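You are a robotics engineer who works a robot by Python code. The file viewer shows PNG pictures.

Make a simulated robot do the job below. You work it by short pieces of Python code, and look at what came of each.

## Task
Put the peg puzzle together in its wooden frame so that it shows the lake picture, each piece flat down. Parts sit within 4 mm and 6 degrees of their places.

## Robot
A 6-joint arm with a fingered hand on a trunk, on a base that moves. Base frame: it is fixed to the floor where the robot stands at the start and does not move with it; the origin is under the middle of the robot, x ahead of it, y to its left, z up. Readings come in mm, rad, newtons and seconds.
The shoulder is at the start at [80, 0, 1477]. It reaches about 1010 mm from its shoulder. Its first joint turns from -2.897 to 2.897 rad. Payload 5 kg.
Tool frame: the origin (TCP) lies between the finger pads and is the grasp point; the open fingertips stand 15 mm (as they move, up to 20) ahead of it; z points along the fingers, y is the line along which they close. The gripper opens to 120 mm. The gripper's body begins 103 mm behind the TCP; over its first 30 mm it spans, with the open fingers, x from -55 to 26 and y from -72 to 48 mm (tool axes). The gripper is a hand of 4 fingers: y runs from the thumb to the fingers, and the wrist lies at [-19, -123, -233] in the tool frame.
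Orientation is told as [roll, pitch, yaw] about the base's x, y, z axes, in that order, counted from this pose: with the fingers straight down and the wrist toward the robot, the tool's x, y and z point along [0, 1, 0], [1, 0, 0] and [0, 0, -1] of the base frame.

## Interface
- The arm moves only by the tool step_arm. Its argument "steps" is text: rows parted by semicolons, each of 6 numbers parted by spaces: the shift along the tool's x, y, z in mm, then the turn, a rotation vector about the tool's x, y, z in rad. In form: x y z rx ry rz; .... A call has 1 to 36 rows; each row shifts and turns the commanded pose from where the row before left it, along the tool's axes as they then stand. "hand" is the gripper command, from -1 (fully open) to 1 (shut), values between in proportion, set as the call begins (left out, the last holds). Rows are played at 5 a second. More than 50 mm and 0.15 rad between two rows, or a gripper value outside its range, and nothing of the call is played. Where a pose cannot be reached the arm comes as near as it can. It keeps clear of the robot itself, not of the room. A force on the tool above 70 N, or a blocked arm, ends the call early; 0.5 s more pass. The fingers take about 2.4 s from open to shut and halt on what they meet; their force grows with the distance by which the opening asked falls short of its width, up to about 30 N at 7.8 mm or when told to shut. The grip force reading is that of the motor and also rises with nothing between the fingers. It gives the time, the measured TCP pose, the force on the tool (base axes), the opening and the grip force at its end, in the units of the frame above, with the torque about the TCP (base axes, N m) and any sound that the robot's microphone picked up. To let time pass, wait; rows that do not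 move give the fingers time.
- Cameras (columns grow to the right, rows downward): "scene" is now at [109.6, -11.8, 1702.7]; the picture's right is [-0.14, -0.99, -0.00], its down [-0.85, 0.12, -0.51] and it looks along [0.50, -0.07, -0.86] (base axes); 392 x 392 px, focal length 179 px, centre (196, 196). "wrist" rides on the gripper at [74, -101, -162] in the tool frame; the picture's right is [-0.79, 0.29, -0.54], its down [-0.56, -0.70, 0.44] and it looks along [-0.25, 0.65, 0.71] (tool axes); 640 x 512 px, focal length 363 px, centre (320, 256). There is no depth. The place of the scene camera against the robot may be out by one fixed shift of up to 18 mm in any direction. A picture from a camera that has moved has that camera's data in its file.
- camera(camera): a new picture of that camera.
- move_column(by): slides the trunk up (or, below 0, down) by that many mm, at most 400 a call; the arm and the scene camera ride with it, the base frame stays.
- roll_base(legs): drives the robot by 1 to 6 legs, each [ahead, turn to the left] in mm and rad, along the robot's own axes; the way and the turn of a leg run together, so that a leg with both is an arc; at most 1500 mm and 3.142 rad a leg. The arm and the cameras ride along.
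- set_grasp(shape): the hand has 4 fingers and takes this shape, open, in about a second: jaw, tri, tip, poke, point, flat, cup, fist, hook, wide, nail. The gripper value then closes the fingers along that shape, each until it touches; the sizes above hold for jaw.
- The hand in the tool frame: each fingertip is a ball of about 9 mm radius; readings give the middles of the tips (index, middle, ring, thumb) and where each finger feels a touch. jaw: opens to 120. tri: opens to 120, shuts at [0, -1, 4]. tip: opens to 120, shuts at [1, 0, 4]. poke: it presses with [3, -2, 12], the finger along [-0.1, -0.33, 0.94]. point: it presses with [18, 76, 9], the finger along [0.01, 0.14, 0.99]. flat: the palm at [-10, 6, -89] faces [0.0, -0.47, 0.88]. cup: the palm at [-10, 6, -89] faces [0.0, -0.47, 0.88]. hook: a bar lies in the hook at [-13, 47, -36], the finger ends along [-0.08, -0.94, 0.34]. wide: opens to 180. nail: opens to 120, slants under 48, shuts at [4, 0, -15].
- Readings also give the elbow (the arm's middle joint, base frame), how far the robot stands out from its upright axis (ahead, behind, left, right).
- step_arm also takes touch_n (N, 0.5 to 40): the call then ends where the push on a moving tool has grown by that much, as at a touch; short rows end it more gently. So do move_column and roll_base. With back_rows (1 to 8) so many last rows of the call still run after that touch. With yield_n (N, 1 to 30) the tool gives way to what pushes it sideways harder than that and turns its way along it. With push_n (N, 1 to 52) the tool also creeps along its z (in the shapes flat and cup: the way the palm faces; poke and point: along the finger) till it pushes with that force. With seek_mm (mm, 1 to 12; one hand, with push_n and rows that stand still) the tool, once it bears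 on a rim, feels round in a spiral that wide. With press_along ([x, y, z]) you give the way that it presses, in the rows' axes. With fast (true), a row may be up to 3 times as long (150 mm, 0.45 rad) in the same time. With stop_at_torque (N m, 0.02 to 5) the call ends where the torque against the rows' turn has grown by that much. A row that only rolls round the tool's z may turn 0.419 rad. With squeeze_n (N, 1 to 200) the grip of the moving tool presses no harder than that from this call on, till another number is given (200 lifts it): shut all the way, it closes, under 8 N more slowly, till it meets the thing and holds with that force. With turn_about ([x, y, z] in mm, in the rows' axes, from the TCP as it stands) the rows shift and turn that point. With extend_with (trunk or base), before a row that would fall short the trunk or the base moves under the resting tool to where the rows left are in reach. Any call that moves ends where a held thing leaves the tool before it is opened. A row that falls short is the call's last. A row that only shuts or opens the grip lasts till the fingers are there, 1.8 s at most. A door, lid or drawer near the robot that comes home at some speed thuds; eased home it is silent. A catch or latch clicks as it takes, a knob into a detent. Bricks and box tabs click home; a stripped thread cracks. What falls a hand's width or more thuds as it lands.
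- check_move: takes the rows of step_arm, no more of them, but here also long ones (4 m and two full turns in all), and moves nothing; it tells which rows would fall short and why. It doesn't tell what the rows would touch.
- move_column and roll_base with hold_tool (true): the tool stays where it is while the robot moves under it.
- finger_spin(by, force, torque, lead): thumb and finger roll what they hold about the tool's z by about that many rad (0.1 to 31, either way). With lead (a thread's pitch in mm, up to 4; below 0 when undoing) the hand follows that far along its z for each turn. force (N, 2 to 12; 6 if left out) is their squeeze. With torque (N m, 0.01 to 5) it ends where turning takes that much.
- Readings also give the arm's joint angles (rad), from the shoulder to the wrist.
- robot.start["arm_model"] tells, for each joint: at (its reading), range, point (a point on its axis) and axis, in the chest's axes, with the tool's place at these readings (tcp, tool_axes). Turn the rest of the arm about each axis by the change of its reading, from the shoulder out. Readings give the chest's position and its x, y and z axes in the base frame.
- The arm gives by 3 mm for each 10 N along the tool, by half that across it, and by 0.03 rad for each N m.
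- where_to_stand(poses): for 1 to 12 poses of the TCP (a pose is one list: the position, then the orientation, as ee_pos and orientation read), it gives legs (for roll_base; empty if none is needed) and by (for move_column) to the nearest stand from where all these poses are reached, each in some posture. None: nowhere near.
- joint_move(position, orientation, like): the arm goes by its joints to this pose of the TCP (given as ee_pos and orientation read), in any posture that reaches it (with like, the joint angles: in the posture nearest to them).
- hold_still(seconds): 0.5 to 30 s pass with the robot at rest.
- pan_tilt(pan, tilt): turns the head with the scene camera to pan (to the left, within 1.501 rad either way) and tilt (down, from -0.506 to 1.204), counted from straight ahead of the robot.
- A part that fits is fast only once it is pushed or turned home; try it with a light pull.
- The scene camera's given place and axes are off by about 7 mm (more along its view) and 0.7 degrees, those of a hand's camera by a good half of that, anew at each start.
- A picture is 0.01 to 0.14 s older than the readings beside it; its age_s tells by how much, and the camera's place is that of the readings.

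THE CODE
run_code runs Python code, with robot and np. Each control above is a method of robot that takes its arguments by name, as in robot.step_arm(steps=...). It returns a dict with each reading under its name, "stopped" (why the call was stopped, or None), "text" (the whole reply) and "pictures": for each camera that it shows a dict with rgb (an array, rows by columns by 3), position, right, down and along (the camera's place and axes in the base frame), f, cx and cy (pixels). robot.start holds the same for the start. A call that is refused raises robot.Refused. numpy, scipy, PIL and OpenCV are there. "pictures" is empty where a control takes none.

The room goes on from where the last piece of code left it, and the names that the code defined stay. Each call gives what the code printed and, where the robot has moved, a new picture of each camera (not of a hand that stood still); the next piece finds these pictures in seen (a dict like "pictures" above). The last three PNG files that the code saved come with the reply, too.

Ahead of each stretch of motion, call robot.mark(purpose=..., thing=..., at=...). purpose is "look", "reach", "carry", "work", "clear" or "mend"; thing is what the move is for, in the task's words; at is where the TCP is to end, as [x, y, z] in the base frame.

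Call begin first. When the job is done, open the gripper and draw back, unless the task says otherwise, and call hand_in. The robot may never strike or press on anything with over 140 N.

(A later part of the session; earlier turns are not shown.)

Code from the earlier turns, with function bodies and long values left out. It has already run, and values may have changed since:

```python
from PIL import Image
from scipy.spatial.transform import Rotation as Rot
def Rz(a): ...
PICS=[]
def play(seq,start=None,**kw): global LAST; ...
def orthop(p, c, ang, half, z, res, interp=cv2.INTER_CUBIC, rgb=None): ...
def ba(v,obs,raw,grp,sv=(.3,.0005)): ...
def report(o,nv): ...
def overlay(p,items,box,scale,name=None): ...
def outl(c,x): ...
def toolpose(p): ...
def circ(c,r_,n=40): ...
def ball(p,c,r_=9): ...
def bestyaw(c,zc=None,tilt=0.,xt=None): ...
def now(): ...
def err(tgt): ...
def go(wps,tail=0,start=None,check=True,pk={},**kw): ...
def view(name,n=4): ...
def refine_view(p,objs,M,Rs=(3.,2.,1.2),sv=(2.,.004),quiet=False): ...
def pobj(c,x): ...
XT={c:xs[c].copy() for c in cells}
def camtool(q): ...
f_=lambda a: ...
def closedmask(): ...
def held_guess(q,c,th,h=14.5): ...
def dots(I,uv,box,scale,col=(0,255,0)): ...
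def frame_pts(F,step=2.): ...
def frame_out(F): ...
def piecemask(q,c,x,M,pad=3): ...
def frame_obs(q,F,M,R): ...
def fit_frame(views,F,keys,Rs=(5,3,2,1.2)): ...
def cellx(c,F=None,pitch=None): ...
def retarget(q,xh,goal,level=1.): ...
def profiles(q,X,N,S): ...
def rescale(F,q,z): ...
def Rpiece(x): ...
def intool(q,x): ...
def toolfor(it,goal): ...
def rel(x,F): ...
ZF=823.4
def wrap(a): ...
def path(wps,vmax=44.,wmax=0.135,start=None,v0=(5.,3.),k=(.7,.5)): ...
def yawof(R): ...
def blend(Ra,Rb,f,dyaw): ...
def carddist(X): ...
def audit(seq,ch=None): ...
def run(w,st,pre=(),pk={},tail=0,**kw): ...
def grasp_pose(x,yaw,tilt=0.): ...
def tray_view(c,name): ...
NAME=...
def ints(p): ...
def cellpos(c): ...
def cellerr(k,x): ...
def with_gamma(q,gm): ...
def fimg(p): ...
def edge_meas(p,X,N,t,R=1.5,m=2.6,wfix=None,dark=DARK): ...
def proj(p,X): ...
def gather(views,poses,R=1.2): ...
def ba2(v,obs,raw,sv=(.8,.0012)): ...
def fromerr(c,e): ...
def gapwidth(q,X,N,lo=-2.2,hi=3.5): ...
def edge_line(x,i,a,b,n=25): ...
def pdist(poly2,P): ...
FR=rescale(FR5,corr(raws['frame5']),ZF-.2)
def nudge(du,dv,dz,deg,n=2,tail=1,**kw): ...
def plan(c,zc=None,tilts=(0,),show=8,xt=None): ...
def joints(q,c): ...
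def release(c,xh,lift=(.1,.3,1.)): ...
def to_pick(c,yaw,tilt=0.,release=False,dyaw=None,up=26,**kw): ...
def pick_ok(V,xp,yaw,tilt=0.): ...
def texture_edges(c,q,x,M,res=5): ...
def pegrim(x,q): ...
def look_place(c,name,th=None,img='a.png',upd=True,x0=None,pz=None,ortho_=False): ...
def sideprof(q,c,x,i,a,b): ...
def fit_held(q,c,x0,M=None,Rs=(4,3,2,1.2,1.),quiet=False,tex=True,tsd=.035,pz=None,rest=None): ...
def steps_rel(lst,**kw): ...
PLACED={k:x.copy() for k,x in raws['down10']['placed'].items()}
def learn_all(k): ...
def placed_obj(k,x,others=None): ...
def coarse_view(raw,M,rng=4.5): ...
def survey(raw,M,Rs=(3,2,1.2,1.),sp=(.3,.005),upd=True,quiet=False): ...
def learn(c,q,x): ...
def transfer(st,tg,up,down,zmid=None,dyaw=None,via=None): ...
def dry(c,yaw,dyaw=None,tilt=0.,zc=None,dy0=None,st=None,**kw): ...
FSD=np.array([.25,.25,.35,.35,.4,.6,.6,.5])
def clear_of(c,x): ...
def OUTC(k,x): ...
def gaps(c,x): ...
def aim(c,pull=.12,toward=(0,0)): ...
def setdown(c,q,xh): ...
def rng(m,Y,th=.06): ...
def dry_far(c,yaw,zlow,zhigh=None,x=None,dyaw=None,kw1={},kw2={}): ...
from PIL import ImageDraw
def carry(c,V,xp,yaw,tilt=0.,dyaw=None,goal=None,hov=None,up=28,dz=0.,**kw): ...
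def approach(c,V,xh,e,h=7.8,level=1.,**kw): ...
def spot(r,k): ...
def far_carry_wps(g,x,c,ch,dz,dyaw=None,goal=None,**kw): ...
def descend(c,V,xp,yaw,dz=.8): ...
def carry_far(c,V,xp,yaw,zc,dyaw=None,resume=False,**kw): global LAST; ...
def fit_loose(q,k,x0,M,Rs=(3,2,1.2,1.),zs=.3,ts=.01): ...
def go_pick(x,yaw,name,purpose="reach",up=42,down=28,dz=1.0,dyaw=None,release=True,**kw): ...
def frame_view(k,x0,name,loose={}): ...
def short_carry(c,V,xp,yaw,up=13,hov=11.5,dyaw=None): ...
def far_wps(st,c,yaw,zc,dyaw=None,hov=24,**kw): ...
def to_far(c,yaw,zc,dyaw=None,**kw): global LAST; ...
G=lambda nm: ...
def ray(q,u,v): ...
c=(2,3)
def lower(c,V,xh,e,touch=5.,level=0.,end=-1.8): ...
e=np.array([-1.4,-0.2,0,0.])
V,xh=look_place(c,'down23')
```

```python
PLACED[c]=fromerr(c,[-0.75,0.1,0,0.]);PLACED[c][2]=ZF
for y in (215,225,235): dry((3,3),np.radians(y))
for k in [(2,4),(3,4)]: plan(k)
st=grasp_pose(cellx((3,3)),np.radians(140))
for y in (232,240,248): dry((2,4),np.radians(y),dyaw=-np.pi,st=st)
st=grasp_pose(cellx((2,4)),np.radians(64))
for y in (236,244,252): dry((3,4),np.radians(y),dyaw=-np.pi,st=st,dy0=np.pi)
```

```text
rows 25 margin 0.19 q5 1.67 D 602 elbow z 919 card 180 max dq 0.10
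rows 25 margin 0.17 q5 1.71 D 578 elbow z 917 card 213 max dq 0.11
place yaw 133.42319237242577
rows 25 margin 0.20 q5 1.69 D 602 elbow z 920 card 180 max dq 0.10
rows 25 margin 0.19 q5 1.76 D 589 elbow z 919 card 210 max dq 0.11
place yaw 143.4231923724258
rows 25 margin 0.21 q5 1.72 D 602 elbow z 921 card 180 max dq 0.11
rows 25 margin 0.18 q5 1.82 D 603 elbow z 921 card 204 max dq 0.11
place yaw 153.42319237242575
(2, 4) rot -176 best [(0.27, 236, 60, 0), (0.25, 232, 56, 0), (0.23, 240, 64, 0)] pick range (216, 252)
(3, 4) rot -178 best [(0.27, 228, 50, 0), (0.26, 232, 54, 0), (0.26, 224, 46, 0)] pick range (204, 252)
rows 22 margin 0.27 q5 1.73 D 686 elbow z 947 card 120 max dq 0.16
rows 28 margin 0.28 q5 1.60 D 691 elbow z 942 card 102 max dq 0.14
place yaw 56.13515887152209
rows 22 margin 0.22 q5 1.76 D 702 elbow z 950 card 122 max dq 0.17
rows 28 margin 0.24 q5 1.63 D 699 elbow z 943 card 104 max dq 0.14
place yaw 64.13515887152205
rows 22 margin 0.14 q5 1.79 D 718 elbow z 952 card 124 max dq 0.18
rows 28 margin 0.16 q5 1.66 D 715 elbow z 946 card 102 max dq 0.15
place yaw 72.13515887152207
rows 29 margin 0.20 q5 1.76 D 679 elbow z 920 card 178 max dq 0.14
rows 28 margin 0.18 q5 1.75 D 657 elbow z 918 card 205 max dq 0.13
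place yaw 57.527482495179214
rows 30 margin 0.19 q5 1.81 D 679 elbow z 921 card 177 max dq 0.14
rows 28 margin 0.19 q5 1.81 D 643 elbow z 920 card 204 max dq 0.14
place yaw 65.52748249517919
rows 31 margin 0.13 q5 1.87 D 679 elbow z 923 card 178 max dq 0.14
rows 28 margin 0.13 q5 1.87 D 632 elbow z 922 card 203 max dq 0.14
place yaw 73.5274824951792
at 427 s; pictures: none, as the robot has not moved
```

```python
c=(3,3);YAW=np.radians(216)
go_pick(XT[c],YAW,NAME[c],up=38,dz=1.8)
V,xp=tray_view(c,'pick33');print(pick_ok(V,xp,YAW))
```

```text
rows 30 margin 0.19 q5 1.68 D 605 elbow z 919 card 182 max dq 0.10
t 435.6 pos [808.5, -373.2, 827.3] ori [0.003, 0.004, -2.513] F [-0.4, 0.3, -0.5] open 25.5 grip 0.0 stopped None q [-0.236, 0.138, 0.0, 1.951, 0.243, -1.501, -0.37] chestz 1323.3
err [ 0.96   0.864 -2.851  0.666 -6.949 -0.614] lean [0.0006, 0.0114]
view fit n 147 rms px 0.17 dv [-1.121 -2.155 -0.752 -0.258  0.046  0.403]
piece vs map [ 0.006 -0.001] peg in tool [-1.272 -0.389 14.115]
grasp correction [-1.751  1.348  0.183]
True
at 436 s; pictures: scene, wrist
```

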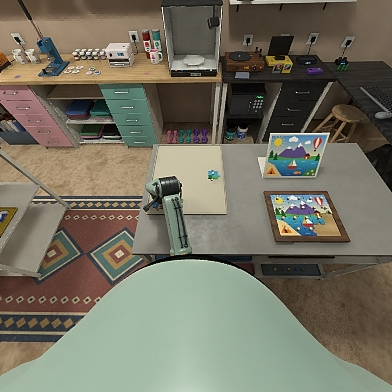

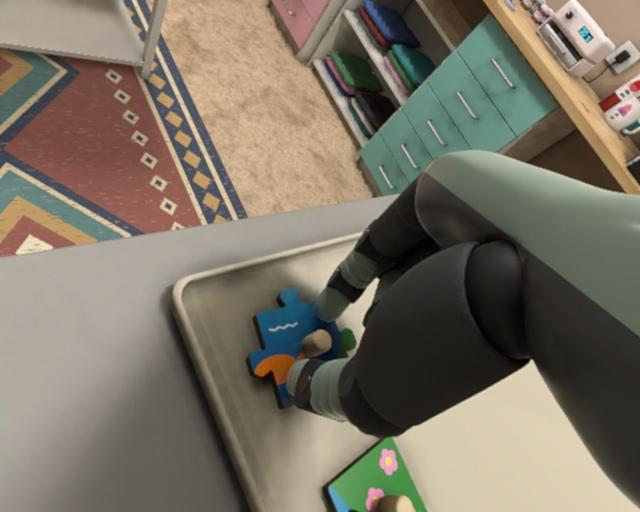

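```python
carry(c,V,xp,YAW,up=34)
V,xh=look_place(c,'hov33');e=aim(c)
```

```text
texture points 34 30
rows 29 margin 0.17 q5 1.71 D 579 elbow z 917 card 213 max dq 0.11
t 442.4 pos [970.5, 353.2, 849.3] ori [0.003, -0.001, 2.345] F [0.2, -0.3, -0.4] open 4.7 grip 9.7 stopped None q [1.107, 0.436, 0.0, 1.592, 0.202, -1.401, -0.312] chestz 1323.3
err [-3.089  0.656 -2.237  1.183  3.123 -0.578] lean [0.0005, 0.0118]
dv [ 1.858  0.531  0.172  1.299 -5.749 -0.621] frame {2: (6, -0.05), 3: (4, 1.43), 4: (94, -0.36), 6: (40, 0.13), 7: (50, -1.44)}
   (0, 1) n 117 rms 0.23 off [-2.057  0.377 -0.322] moved [ 0.496 -0.459]
   (1, 1) n 155 rms 0.32 off [-1.712 -0.176  0.076] moved [ 0.441 -0.171]
   (2, 1) n 127 rms 0.33 off [-1.289 -0.519  0.448] moved [0.307 0.228]
   (3, 1) n 158 rms 0.35 off [-1.368 -0.821  0.673] moved [-0.107  0.169]
   (0, 2) n 287 rms 0.35 off [-2.034  0.477  0.094] moved [ 0.419 -0.568]
   (1, 2) n 146 rms 0.39 off [-1.352  0.161  0.277] moved [0.673 0.188]
   (2, 2) n 320 rms 0.26 off [-0.133  0.133  1.021] moved [-0.028  1.105]
   (3, 2) n 215 rms 0.29 off [-0.484 -0.505 -0.933] moved [-0.399  0.979]
   (0, 3) n 133 rms 0.31 off [-0.622  0.468  0.605] moved [-0.05  -0.745]
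   (0, 4) n 330 rms 0.22 off [-0.853  0.499  0.253] moved [-0.516 -0.817]
   (1, 3) n 138 rms 0.29 off [-0.085  0.931  1.034] moved [-0.759  0.96 ]
   (1, 4) n 241 rms 0.28 off [-0.037  0.481  0.283] moved [-0.896 -0.057]
   (2, 3) n 169 rms 0.20 off [0.923 0.818 0.961] moved [-0.655  1.699]
held n 180 34 rms px 0.21 tilt [-3.475 -2.457] sd [0.053 0.154 0.266] [0.118 0.408 0.27 ]
HELD off [-0.286  2.811 10.611  0.593] in tool [ 2.026 -2.06  13.383]
aim [ 1.185 -0.822  0.    -0.005] {'wall': -0.07, (2, 2): 2.36, (3, 2): -0.11, (2, 3): -0.15}
at 442 s; pictures: scene, wrist, a.png
```

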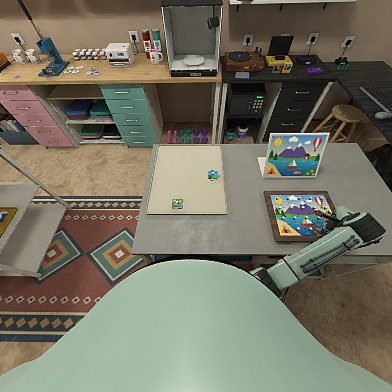

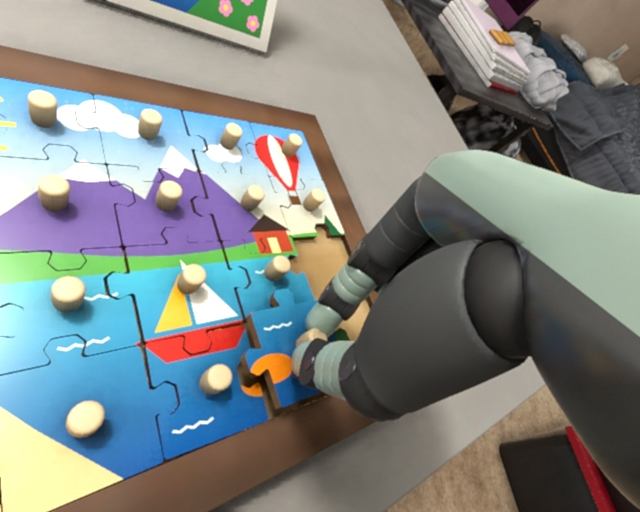

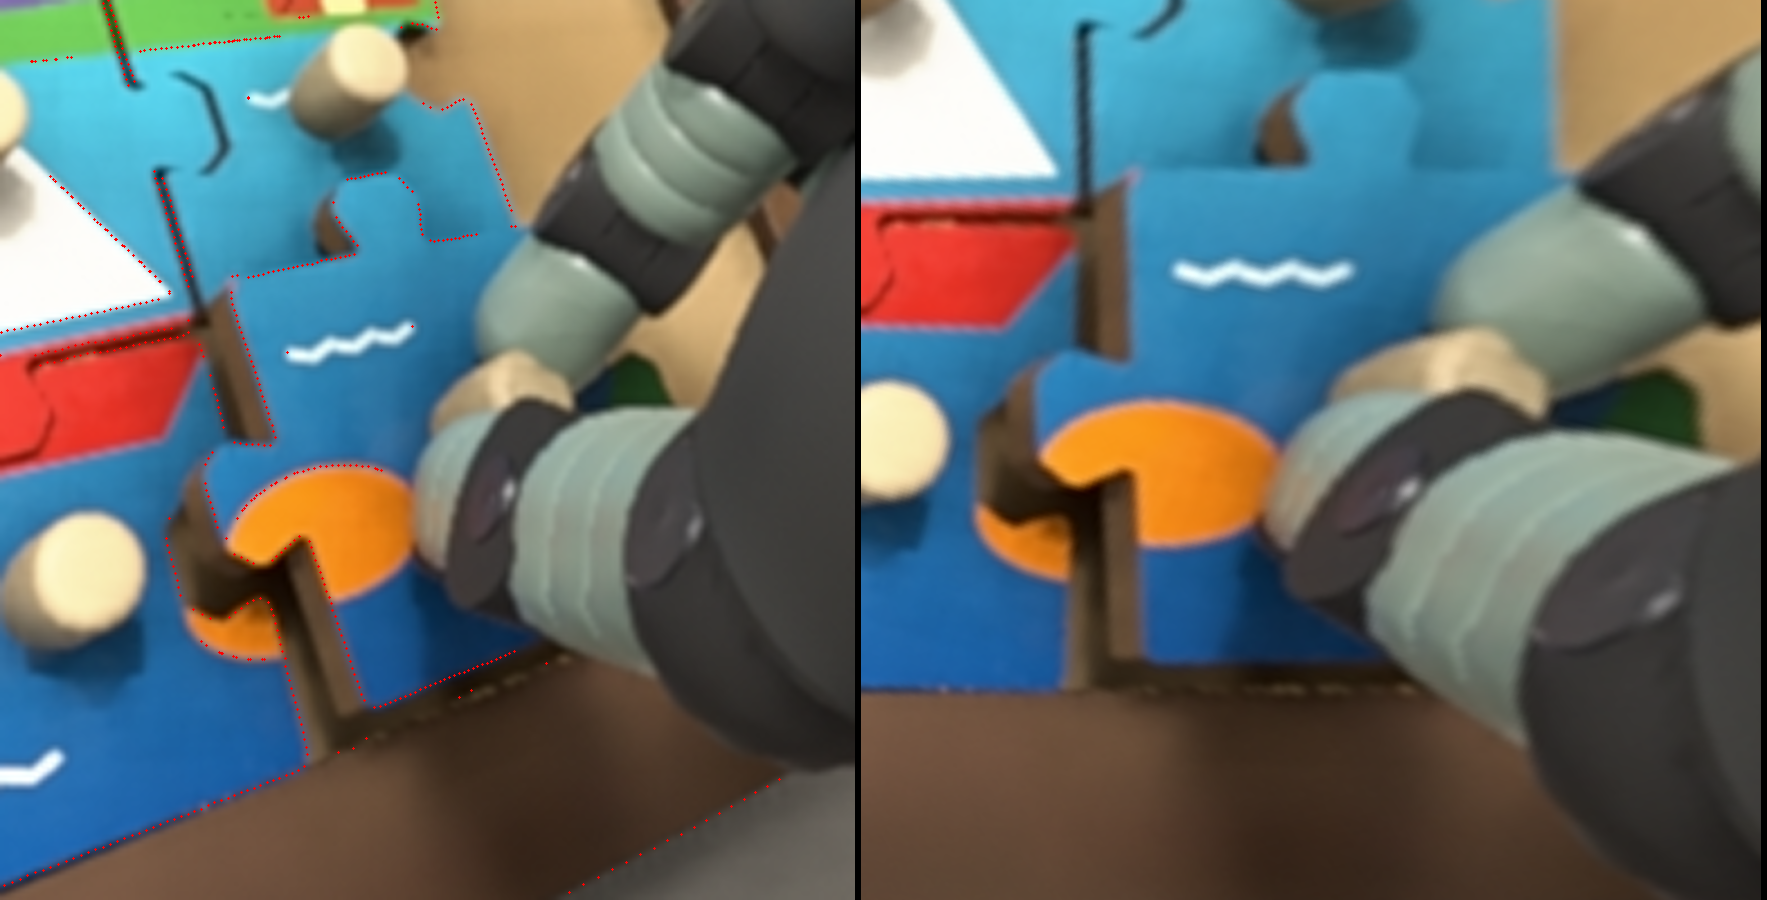

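```python
def resurvey(n=3):
    global V,xh
    raw=PICS[-1]
    for i in range(n): q,uv=survey(raw,raw['M'],quiet=i<n-1,sp=(.6,.012))
    it=intool(V,xh);tp,tR=camtool(q);Rp=tR@it[1];th_=np.arctan2(Rp[1,0],Rp[0,0]);tl=Rot.from_matrix(Rp@Rz(th_).T).as_rotvec()
    xh,_=fit_held(q,c,np.r_[tp+tR@it[0],th_,tl[:2]],Rs=(1.2,1.));V=q;raw['q']=q;print('HELD',cellerr(c,xh))
resurvey();e=aim(c)
print(FR,FSD)
im=Image.fromarray(orthop(V,cellx((1,3))+[26,0,0,0],FR['th'],140,ZF,4));d=ImageDraw.Draw(im);cen=cellx((1,3))[:2]+[26,0]
for P in frame_out(FR)[:2]:
    L=(P[:,:2]-cen)@Rz(FR['th'])[:2,:2];d.polygon([((u+140)*4,(140-v)*4) for u,v in L],outline=(255,255,0))
im.save('a.png')
```

```text
dv [ 2.424  0.009 -0.419  0.437 -6.174 -2.999] frame {2: (6, -0.19), 3: (5, 0.67), 4: (94, 0.07), 6: (40, 0.47), 7: (50, -0.79)}
   (0, 1) n 113 rms 0.20 off [-2.106  0.653 -0.224] moved [-0.09   0.036]
   (1, 1) n 156 rms 0.24 off [-1.884 -0.056  0.213] moved [-0.058 -0.003]
   (2, 1) n 165 rms 0.24 off [-1.285 -0.427  0.75 ] moved [-0.042  0.059]
   (3, 1) n 172 rms 0.29 off [-1.193 -1.122  0.686] moved [0.042 0.045]
   (0, 2) n 289 rms 0.31 off [-1.964  0.858  0.194] moved [-0.085  0.063]
   (1, 2) n 177 rms 0.31 off [-1.146  0.504  0.607] moved [-0.081  0.08 ]
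   (2, 2) n 349 rms 0.26 off [0.122 0.223 1.062] moved [-0.037  0.058]
   (3, 2) n 222 rms 0.23 off [ 0.028 -0.718 -0.9  ] moved [0.03  0.096]
   (0, 3) n 135 rms 0.20 off [-0.345  0.923  0.928] moved [-0.088  0.114]
   (0, 4) n 335 rms 0.24 off [-0.447  0.983  0.439] moved [-0.085  0.133]
   (1, 3) n 170 rms 0.29 off [0.388 1.298 1.284] moved [-0.059  0.123]
   (1, 4) n 273 rms 0.26 off [0.58  0.861 0.484] moved [-0.059  0.151]
   (2, 3) n 172 rms 0.21 off [1.676 1.098 1.2  ] moved [-0.048  0.16 ]
held n 180 34 rms px 0.21 tilt [-3.472 -2.584] sd [0.053 0.154 0.266] [0.118 0.408 0.27 ]
HELD [-0.204  2.703 11.533  0.671]
aim [ 1.543 -0.864  0.    -0.457] {'wall': -0.32, (2, 2): 2.51, (3, 2): -0.46, (2, 3): -0.47}
{'x': np.float64(785.8230120752884), 'y': np.float64(175.82310999864833), 'z': 823.1999999999999, 'th': np.float64(1.5332885305793953), 'W': 261.05, 'H': 209.0, 'rw': 24.7, 't': 4.7} [0.25 0.25 0.35 0.35 0.4  0.6  0.6  0.5 ]
at 442 s; pictures: a.png
```

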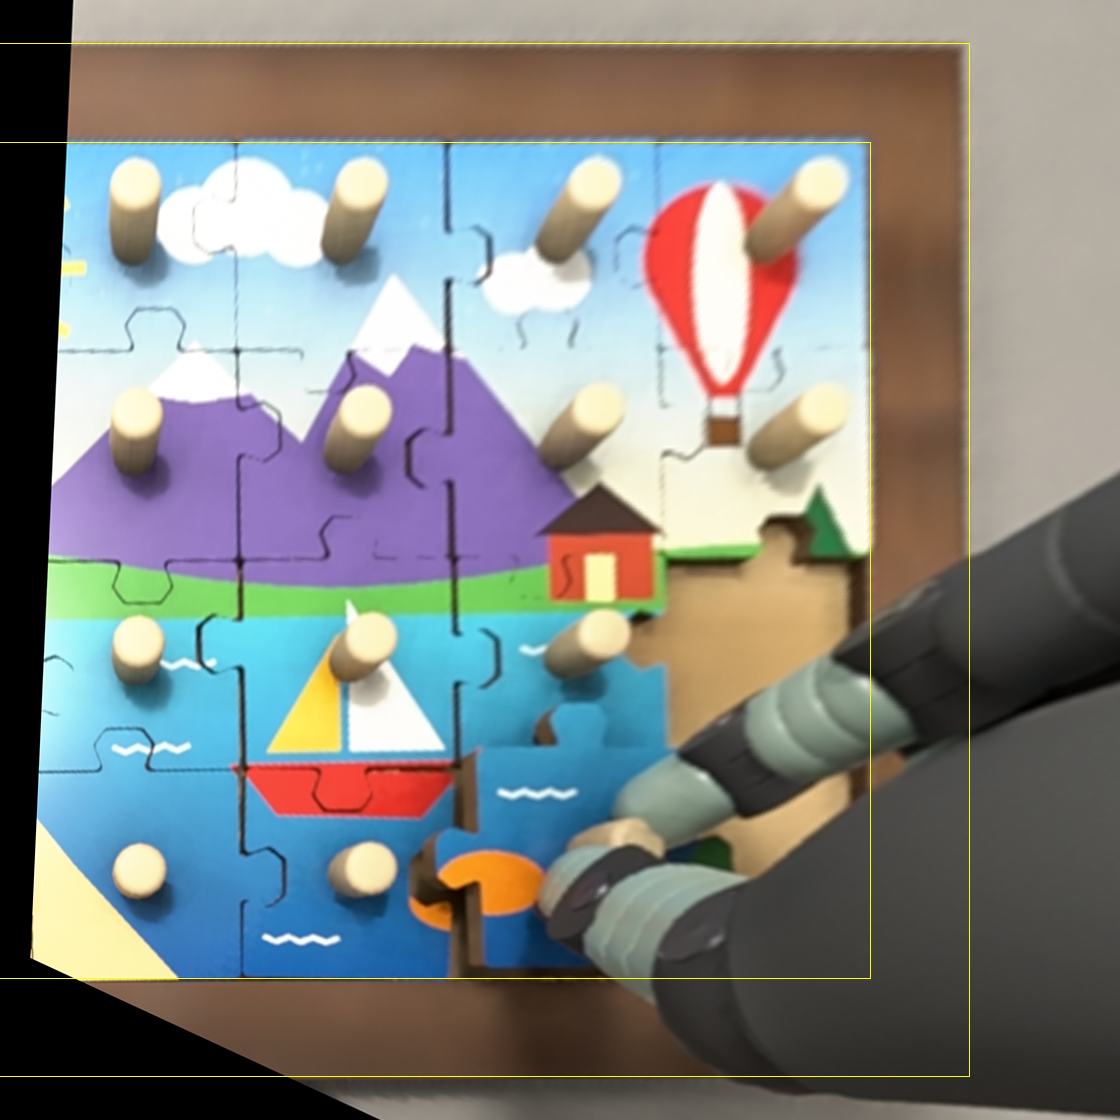

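```python
def gaps_low(c,xh,ks):
    """gaps of the held piece's underside outline"""
    x=np.array(xh[:4]);x[:2]+=[-5.5*xh[5],5.5*xh[4]];g=gaps(c,x);return {k:round(float(g[k]),2) for k in ks}
def f(a):
    x=np.r_[fromerr(c,[a[0],a[1],8,0.8]),xh[4:]];return -gaps_low(c,x,[(2,3)])[(2,3)]
best=min(((f((u,v)),u,v) for u in np.arange(1.5,3.6,.1) for v in np.arange(.4,2,.1)));print(best)
e=np.array([best[1],best[2]-.15,0,0.8]);approach(c,V,xh,e,h=9.6,level=0); V,xh=look_place(c,'low33');print(gaps_low(c,xh,[(2,3),'wall']))
```

```text
(-0.32, np.float64(2.9000000000000012), np.float64(1.2999999999999998))
t 443.2 pos [973.6, 355.8, 845.8] ori [0.003, -0.001, 2.345] F [-0.3, 0.5, -0.8] open 5.7 grip 10.2 stopped None q [1.11, 0.44, 0.0, 1.581, 0.206, -1.396, -0.318] chestz 1323.3
dv [ 1.624  0.762 -0.821  1.055 -6.683 -2.632] frame {2: (1, -0.29), 3: (6, 0.62), 4: (93, 0.09), 6: (40, 0.5), 7: (52, -0.72)}
   (0, 1) n 110 rms 0.23 off [-2.115  0.706 -0.248] moved [-0.054 -0.008]
   (1, 1) n 148 rms 0.25 off [-1.933 -0.003  0.139] moved [-0.055 -0.047]
   (2, 1) n 144 rms 0.25 off [-1.265 -0.405  0.722] moved [-0.022  0.02 ]
   (3, 1) n 146 rms 0.28 off [-1.171 -1.128  0.623] moved [0.006 0.022]
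   (0, 2) n 281 rms 0.34 off [-1.97   0.913  0.18 ] moved [-0.056 -0.004]
   (1, 2) n 177 rms 0.33 off [-1.124  0.538  0.615] moved [-0.034  0.023]
   (2, 2) n 347 rms 0.28 off [0.124 0.24  1.066] moved [-0.017  0.003]
   (3, 2) n 212 rms 0.25 off [ 0.034 -0.718 -0.912] moved [-0.     0.005]
   (0, 3) n 141 rms 0.19 off [-0.31   0.957  0.918] moved [-0.033  0.037]
   (0, 4) n 334 rms 0.24 off [-0.382  0.959  0.302] moved [0.027 0.064]
   (1, 3) n 171 rms 0.30 off [0.452 1.215 1.187] moved [0.086 0.061]
   (1, 4) n 278 rms 0.24 off [0.622 0.901 0.555] moved [-0.038  0.044]
   (2, 3) n 173 rms 0.22 off [1.741 1.121 1.241] moved [-0.02   0.066]
held n 174 34 rms px 0.23 tilt [-3.143 -2.275] sd [0.058 0.171 0.282] [0.119 0.399 0.269]
HELD off [2.603 1.421 9.69  2.232] in tool [ 1.708 -1.925 13.455]
{(2, 3): -0.7, 'wall': 0.96}
at 443 s; pictures: scene, wrist, a.png
```

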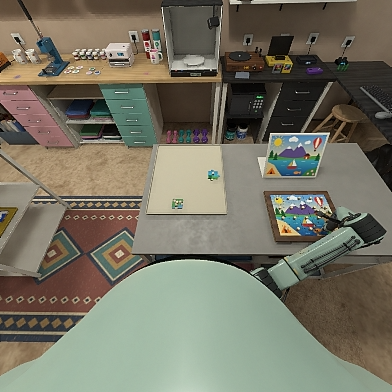

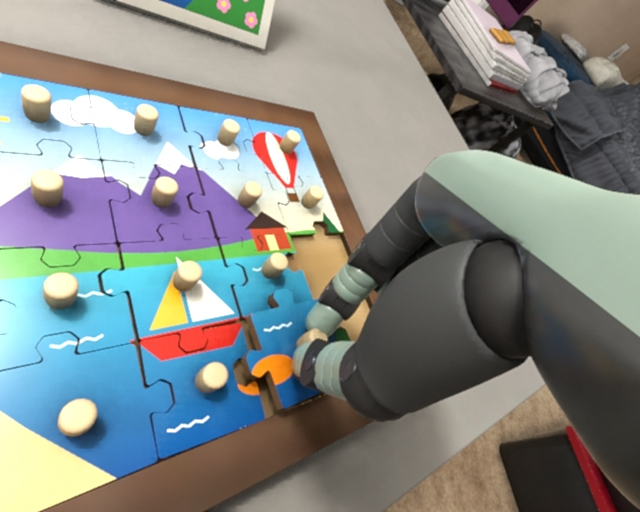

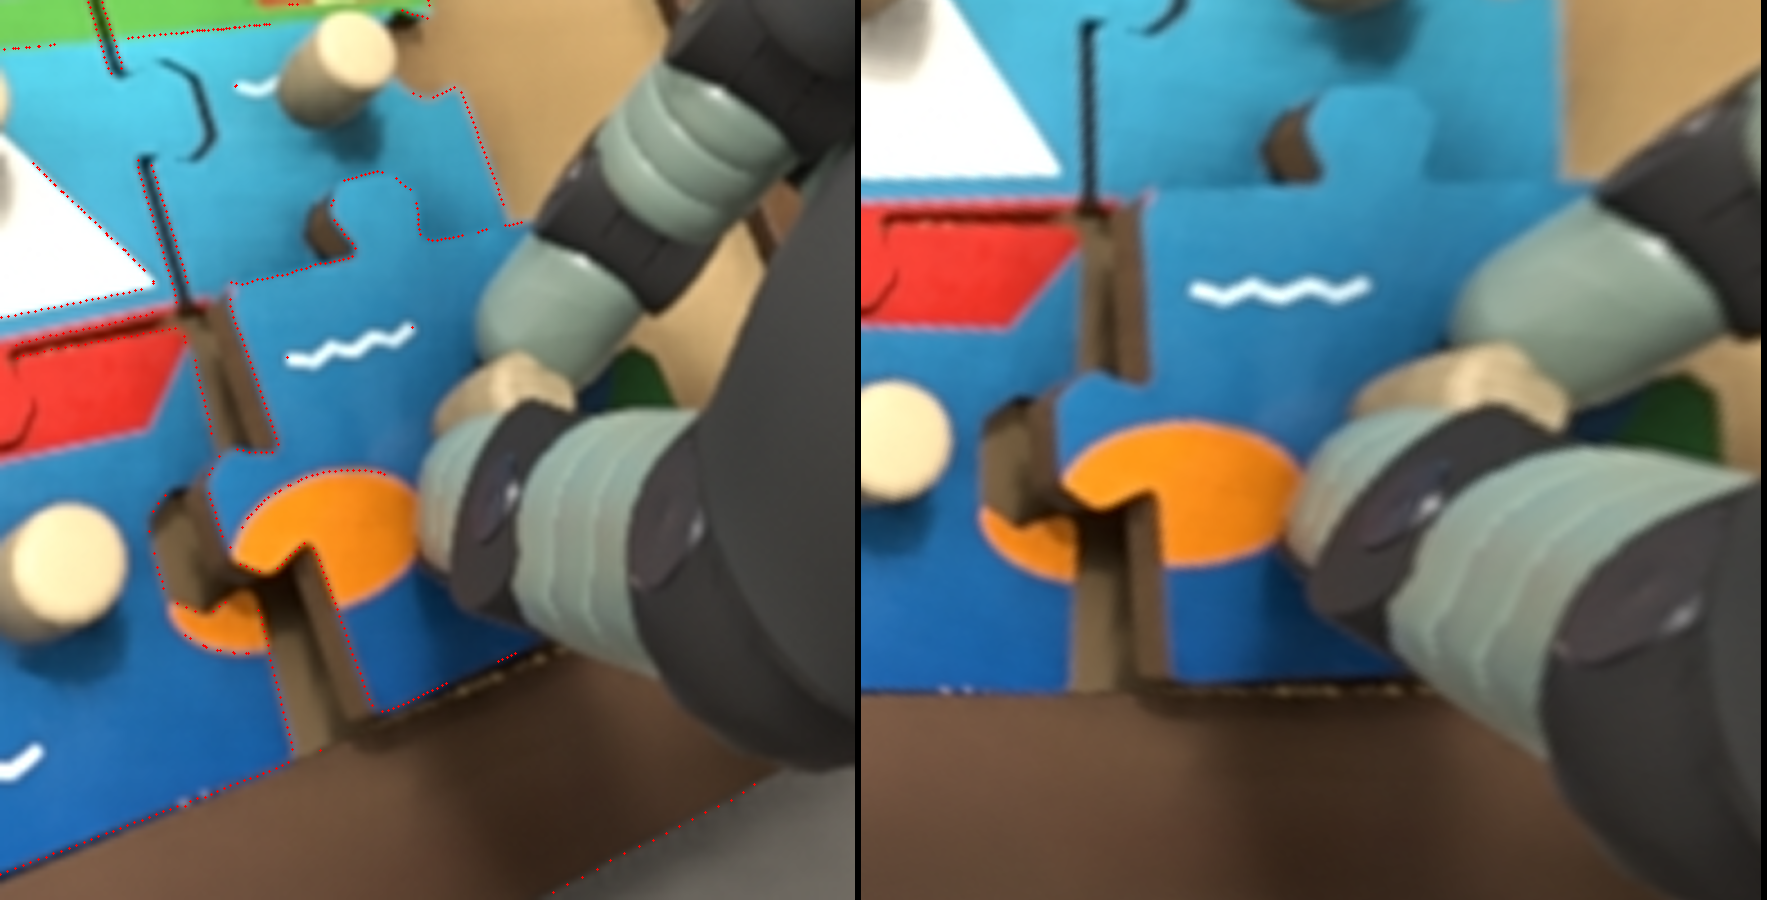

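```python
e=np.array([2.9,1.1,0,0.9]);seq=[]
for f,h in [(.7,9.4),(1,8.8),(1,7.8),(1,6.7),(1,5.8)]:
    ee=e.copy();ee[2]=h;g=fromerr(c,ee);g[:2]=xh[:2]+f*(g[:2]-xh[:2]);g[3]=xh[3]+f*wrap(g[3]-xh[3]);seq.append(retarget(V,xh,g,0))
play(seq,start=camtool(V),touch_n=3.);V,xh=look_place(c,'dip33');print(gaps_low(c,xh,[(2,3),'wall']))
```

```text
t 444.4 pos [972.9, 356.3, 842.7] ori [0.002, -0.001, 2.33] F [0.8, 0.0, 0.8] open 5.8 grip 9.8 stopped None q [1.11, 0.436, 0.0, 1.576, 0.197, -1.386, -0.304] chestz 1323.3
dv [ 0.78  -0.271 -0.065  0.391 -5.84  -5.029] frame {2: (1, -0.33), 3: (7, 0.59), 4: (91, 0.1), 6: (37, 0.49), 7: (53, -0.65)}
   (0, 1) n 95 rms 0.22 off [-2.108  0.712 -0.302] moved [-0.006  0.008]
   (1, 1) n 141 rms 0.25 off [-1.939  0.017  0.103] moved [-0.019 -0.006]
   (2, 1) n 135 rms 0.27 off [-1.25  -0.383  0.726] moved [-0.021  0.016]
   (3, 1) n 139 rms 0.31 off [-1.151 -1.116  0.607] moved [-0.011  0.02 ]
   (0, 2) n 285 rms 0.34 off [-1.946  0.886  0.191] moved [0.028 0.023]
   (1, 2) n 178 rms 0.35 off [-1.113  0.591  0.637] moved [-0.052  0.013]
   (2, 2) n 346 rms 0.28 off [0.14  0.259 1.085] moved [-0.019  0.016]
   (3, 2) n 211 rms 0.24 off [ 0.033 -0.701 -0.934] moved [-0.016 -0.   ]
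   (0, 3) n 134 rms 0.20 off [-0.269  0.946  0.941] moved [0.013 0.04 ]
   (0, 4) n 332 rms 0.25 off [-0.355  0.978  0.255] moved [-0.019  0.028]
   (1, 3) n 170 rms 0.30 off [0.482 1.181 1.156] moved [0.035 0.029]
   (1, 4) n 280 rms 0.25 off [0.667 0.945 0.527] moved [-0.043  0.046]
   (2, 3) n 180 rms 0.25 off [1.772 1.156 1.267] moved [-0.034  0.032]
held n 176 34 rms px 0.20 tilt [-3.135 -2.215] sd [0.065 0.191 0.305] [0.133 0.426 0.283]
HELD off [3.098 0.627 6.131 1.675] in tool [ 1.625 -1.897 13.34 ]
{(2, 3): -0.18, 'wall': 0.41}
at 444 s; pictures: scene, wrist, a.png
```

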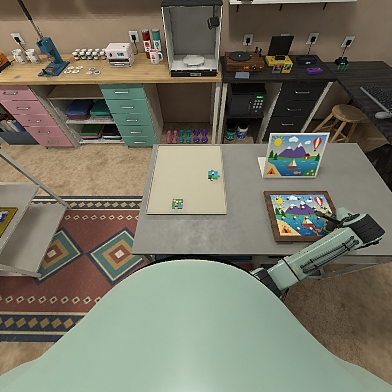

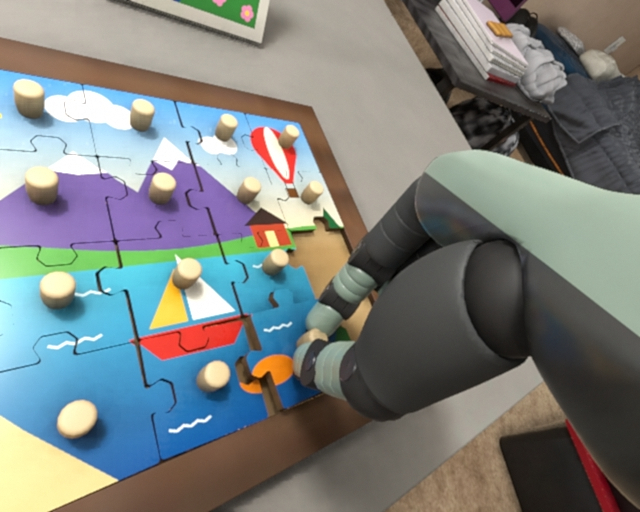

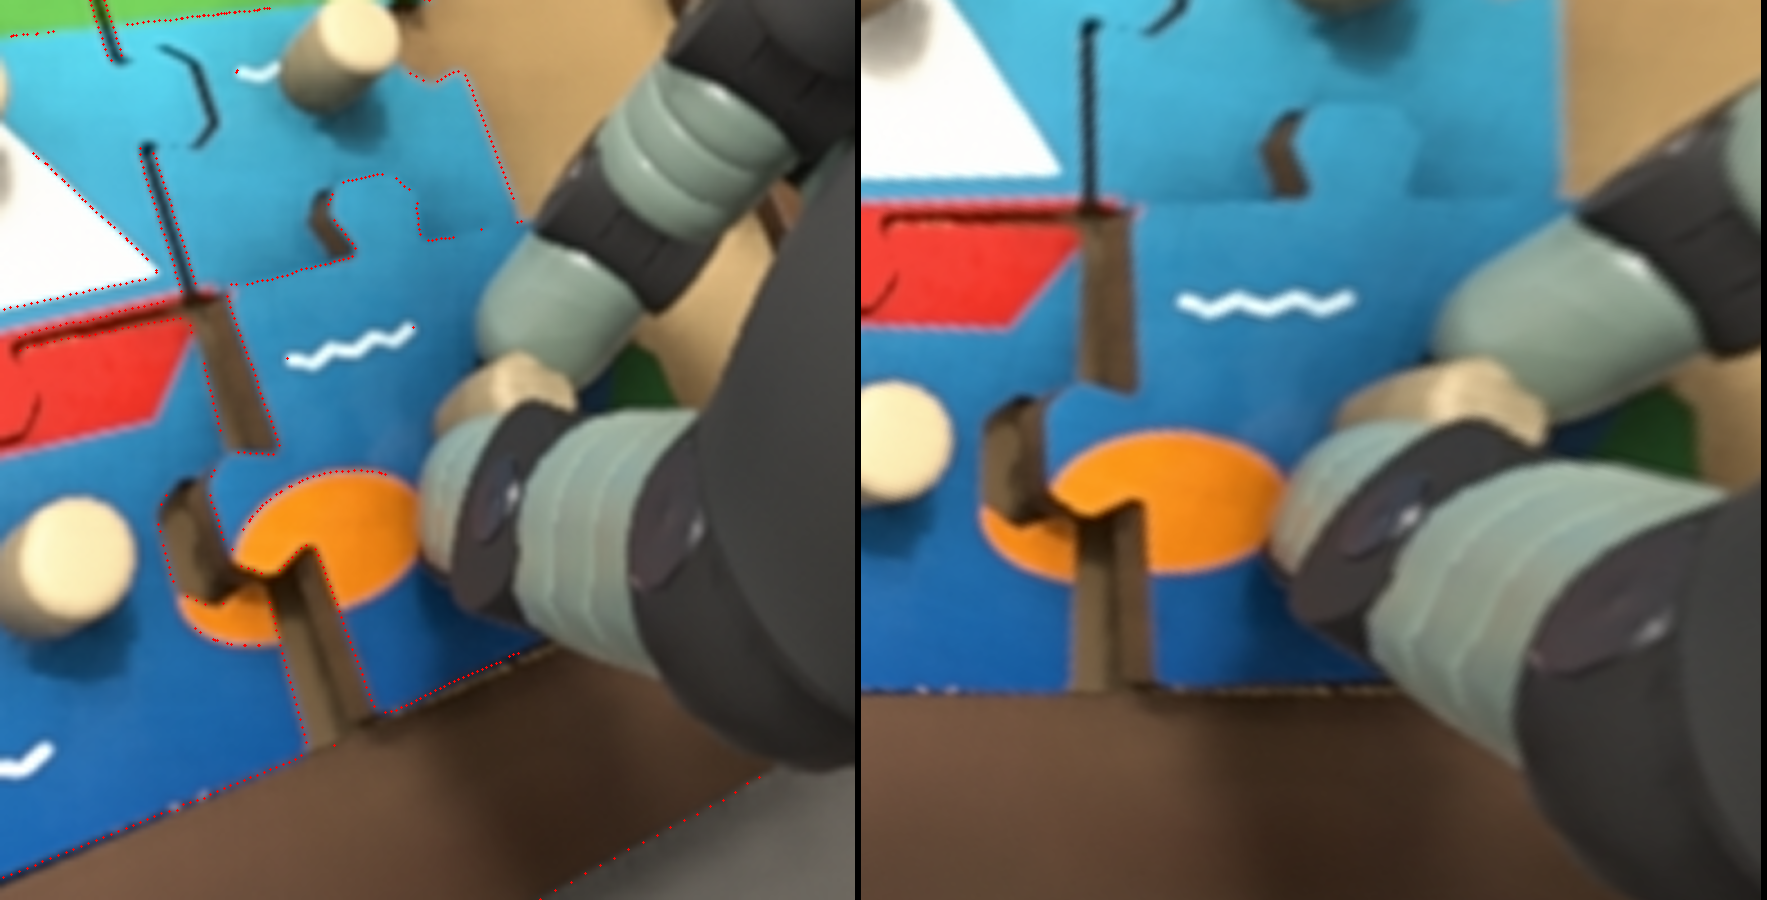

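```python
def glide(c,V,xh,e,fs=(.3,.65,.9,1),level=0.,**kw):
    seq=[];g=fromerr(c,e)
    for f in fs:
        x=np.r_[xh[:3]+f*(g[:3]-xh[:3]),xh[3]+f*wrap(g[3]-xh[3])];seq.append(retarget(V,xh,x,level*f))
    play(seq,start=camtool(V),**kw)
glide(c,V,xh,np.array([0.4,-0.35,5.6,0.1]),touch_n=5.);V,xh=look_place(c,'drag33');resurvey(2);print(gaps_low(c,xh,[(2,3),(3,2),'wall']));aim(c)
```

```text
t 445.5 pos [973.9, 353.2, 840.8] ori [0.004, -0.006, 2.3] F [0.6, 0.7, 0.0] open 5.8 grip 10.2 stopped None q [1.103, 0.422, 0.0, 1.593, 0.176, -1.379, -0.271] chestz 1323.3
dv [ 1.198 -0.754 -0.144  1.114 -6.969 -3.812] frame {3: (8, 0.64), 4: (90, 0.19), 6: (34, 0.43), 7: (53, -0.66)}
   (0, 1) n 91 rms 0.21 off [-2.063  0.778 -0.356] moved [-0.064  0.047]
   (1, 1) n 138 rms 0.25 off [-1.913  0.022  0.047] moved [-0.005  0.026]
   (2, 1) n 134 rms 0.28 off [-1.202 -0.404  0.708] moved [0.023 0.047]
   (3, 1) n 147 rms 0.33 off [-1.116 -1.084  0.679] moved [-0.03   0.036]
   (0, 2) n 269 rms 0.33 off [-1.888  0.987  0.198] moved [-0.099  0.062]
   (1, 2) n 171 rms 0.35 off [-1.086  0.571  0.654] moved [0.021 0.027]
   (2, 2) n 317 rms 0.32 off [0.166 0.258 1.13 ] moved [0.002 0.027]
   (3, 2) n 164 rms 0.18 off [ 0.146 -0.669 -0.769] moved [-0.028  0.115]
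   (0, 3) n 128 rms 0.22 off [-0.226  1.002  0.94 ] moved [-0.055  0.045]
   (0, 4) n 322 rms 0.24 off [-0.331  1.037  0.325] moved [-0.058  0.026]
   (1, 3) n 183 rms 0.24 off [0.545 0.997 0.968] moved [0.186 0.055]
   (1, 4) n 274 rms 0.25 off [0.632 0.961 0.523] moved [-0.017 -0.034]
   (2, 3) n 168 rms 0.33 off [ 0.881  0.727 -0.21 ] moved [ 0.395 -0.906]
held n 140 34 rms px 0.25 tilt [-2.729 -2.203] sd [0.091 0.249 0.379] [0.182 0.507 0.358]
HELD off [ 0.548 -0.072  4.585 -0.103] in tool [ 1.503 -1.85  13.438]
dv [ 1.322 -0.591 -0.112  1.519 -6.916 -3.283] frame {3: (8, 0.48), 4: (90, 0.25), 6: (34, 0.51), 7: (54, -0.42)}
   (0, 1) n 78 rms 0.23 off [-1.937  0.866 -0.51 ] moved [-0.022  0.055]
   (1, 1) n 133 rms 0.25 off [-1.776 -0.007 -0.027] moved [0.013 0.069]
   (2, 1) n 144 rms 0.28 off [-1.078 -0.458  0.699] moved [0.021 0.064]
   (3, 1) n 149 rms 0.33 off [-1.007 -1.155  0.679] moved [0.026 0.06 ]
   (0, 2) n 259 rms 0.32 off [-1.712  1.02   0.165] moved [0.    0.074]
   (1, 2) n 170 rms 0.36 off [-0.946  0.526  0.645] moved [0.011 0.075]
   (2, 2) n 341 rms 0.28 off [0.292 0.183 1.089] moved [0.024 0.064]
   (3, 2) n 162 rms 0.20 off [ 0.248 -0.747 -0.778] moved [0.027 0.062]
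   (0, 3) n 128 rms 0.21 off [-0.046  1.028  0.91 ] moved [0.003 0.079]
   (0, 4) n 318 rms 0.25 off [-0.118  1.05   0.338] moved [0.008 0.086]
   (1, 3) n 184 rms 0.27 off [0.671 1.128 1.08 ] moved [-0.017  0.073]
   (1, 4) n 272 rms 0.26 off [0.814 0.891 0.501] moved [0.024 0.088]
   (2, 3) n 193 rms 0.24 off [ 1.052  0.607 -0.299] moved [0.039 0.072]
held n 140 34 rms px 0.25 tilt [-2.727 -2.165] sd [0.091 0.249 0.379] [0.182 0.507 0.358]
HELD [ 0.654 -0.164  4.574 -0.113]
{(2, 3): -0.35, (3, 2): -0.37, 'wall': 0.32}
aim [ 0.867 -0.757  0.     0.004] {'wall': -0.01, (2, 2): 2.03, (3, 2): -0.08, (2, 3): -0.06}
at 445 s; pictures: scene, wrist, a.png
```

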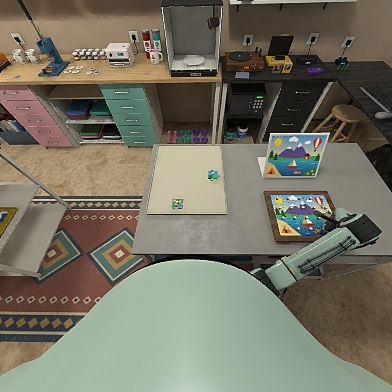

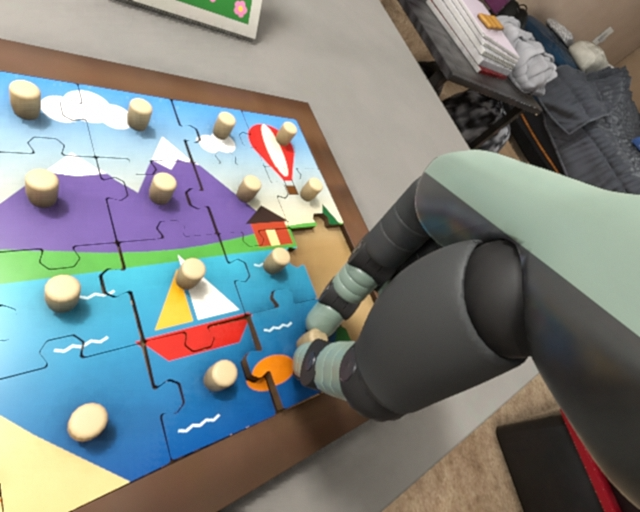

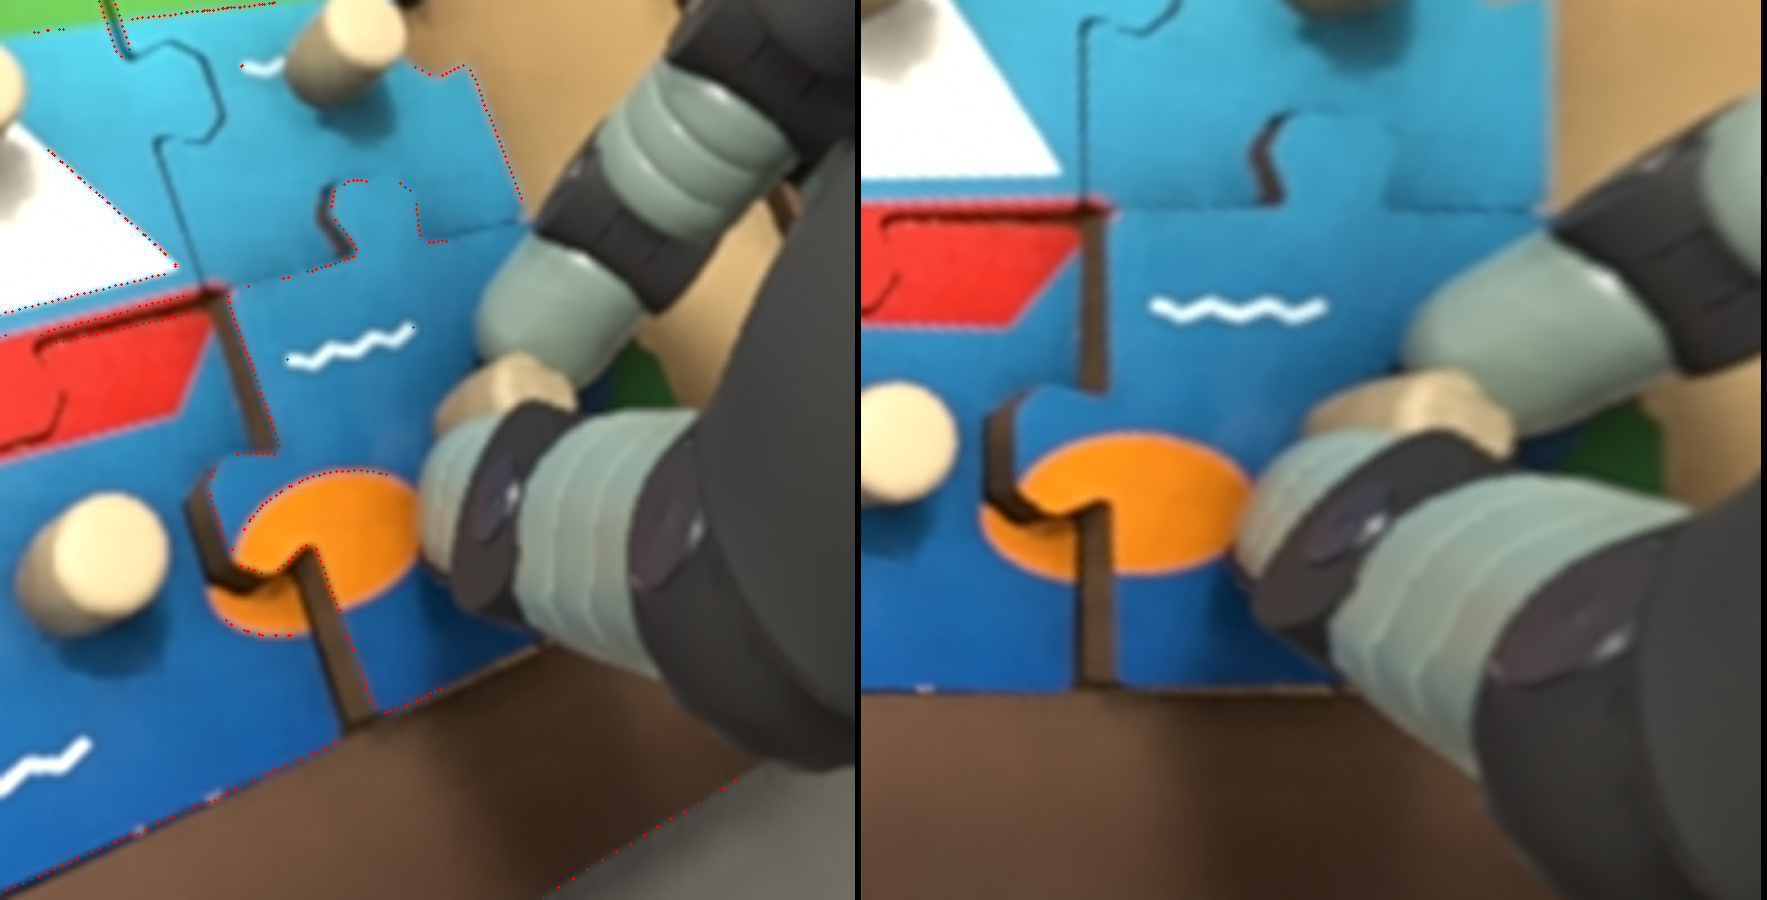

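```python
seq=[]
for du,dv,h,lv in [(.6,-.55,4.7,0),(.6,-.7,4.4,.1),(.55,-.72,3.6,.4),(.45,-.72,2.4,.7),(.35,-.7,1.1,1),(.2,-.65,-.1,1),(.1,-.6,-1.1,1)]:
    seq.append(retarget(V,xh,fromerr(c,[du,dv,h,-.2]),lv))
play(seq,start=camtool(V),touch_n=5.);V,xh=look_place(c,'down33')
```

```text
t 447.0 pos [977.1, 353.9, 837.0] ori [-0.007, -0.061, 2.302] F [-1.0, 0.7, -0.7] open 5.8 grip 10.0 stopped None q [1.108, 0.379, 0.0, 1.625, 0.187, -1.312, -0.284] chestz 1323.3
dv [ 1.406  1.956  0.004  1.8   -4.855 -3.179] frame {3: (9, 0.47), 4: (89, 0.22), 6: (33, 0.5), 7: (55, -0.36)}
   (0, 1) n 91 rms 0.23 off [-1.893  0.854 -0.512] moved [0.014 0.043]
   (1, 1) n 128 rms 0.25 off [-1.761  0.055 -0.039] moved [-0.062  0.018]
   (2, 1) n 138 rms 0.29 off [-1.109 -0.402  0.723] moved [-0.057 -0.028]
   (3, 1) n 146 rms 0.32 off [-1.003 -1.081  0.631] moved [-0.073  0.007]
   (0, 2) n 288 rms 0.34 off [-1.675  0.966  0.175] moved [0.055 0.034]
   (1, 2) n 172 rms 0.39 off [-0.895  0.558  0.652] moved [-0.03   0.052]
   (2, 2) n 348 rms 0.26 off [0.269 0.245 1.035] moved [-0.063 -0.02 ]
   (3, 2) n 147 rms 0.19 off [ 0.248 -0.695 -0.796] moved [-0.052  0.002]
   (0, 3) n 133 rms 0.20 off [-0.019  1.039  0.931] moved [-0.01   0.027]
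   (0, 4) n 325 rms 0.23 off [-0.098  1.012  0.271] moved [0.039 0.018]
   (1, 3) n 200 rms 0.22 off [0.717 1.095 1.014] moved [0.035 0.044]
   (1, 4) n 265 rms 0.24 off [0.889 0.907 0.449] moved [-0.013  0.076]
   (2, 3) n 207 rms 0.24 off [ 1.025  0.272 -0.296] moved [ 0.334 -0.04 ]
held n 114 34 rms px 0.21 tilt [-0.276 -0.931] sd [0.073 0.206 0.343] [0.174 0.672 0.468]
HELD off [ 1.168 -1.085  0.188  0.013] in tool [ 1.504 -1.721 13.393]
at 447 s; pictures: scene, wrist, a.png
```

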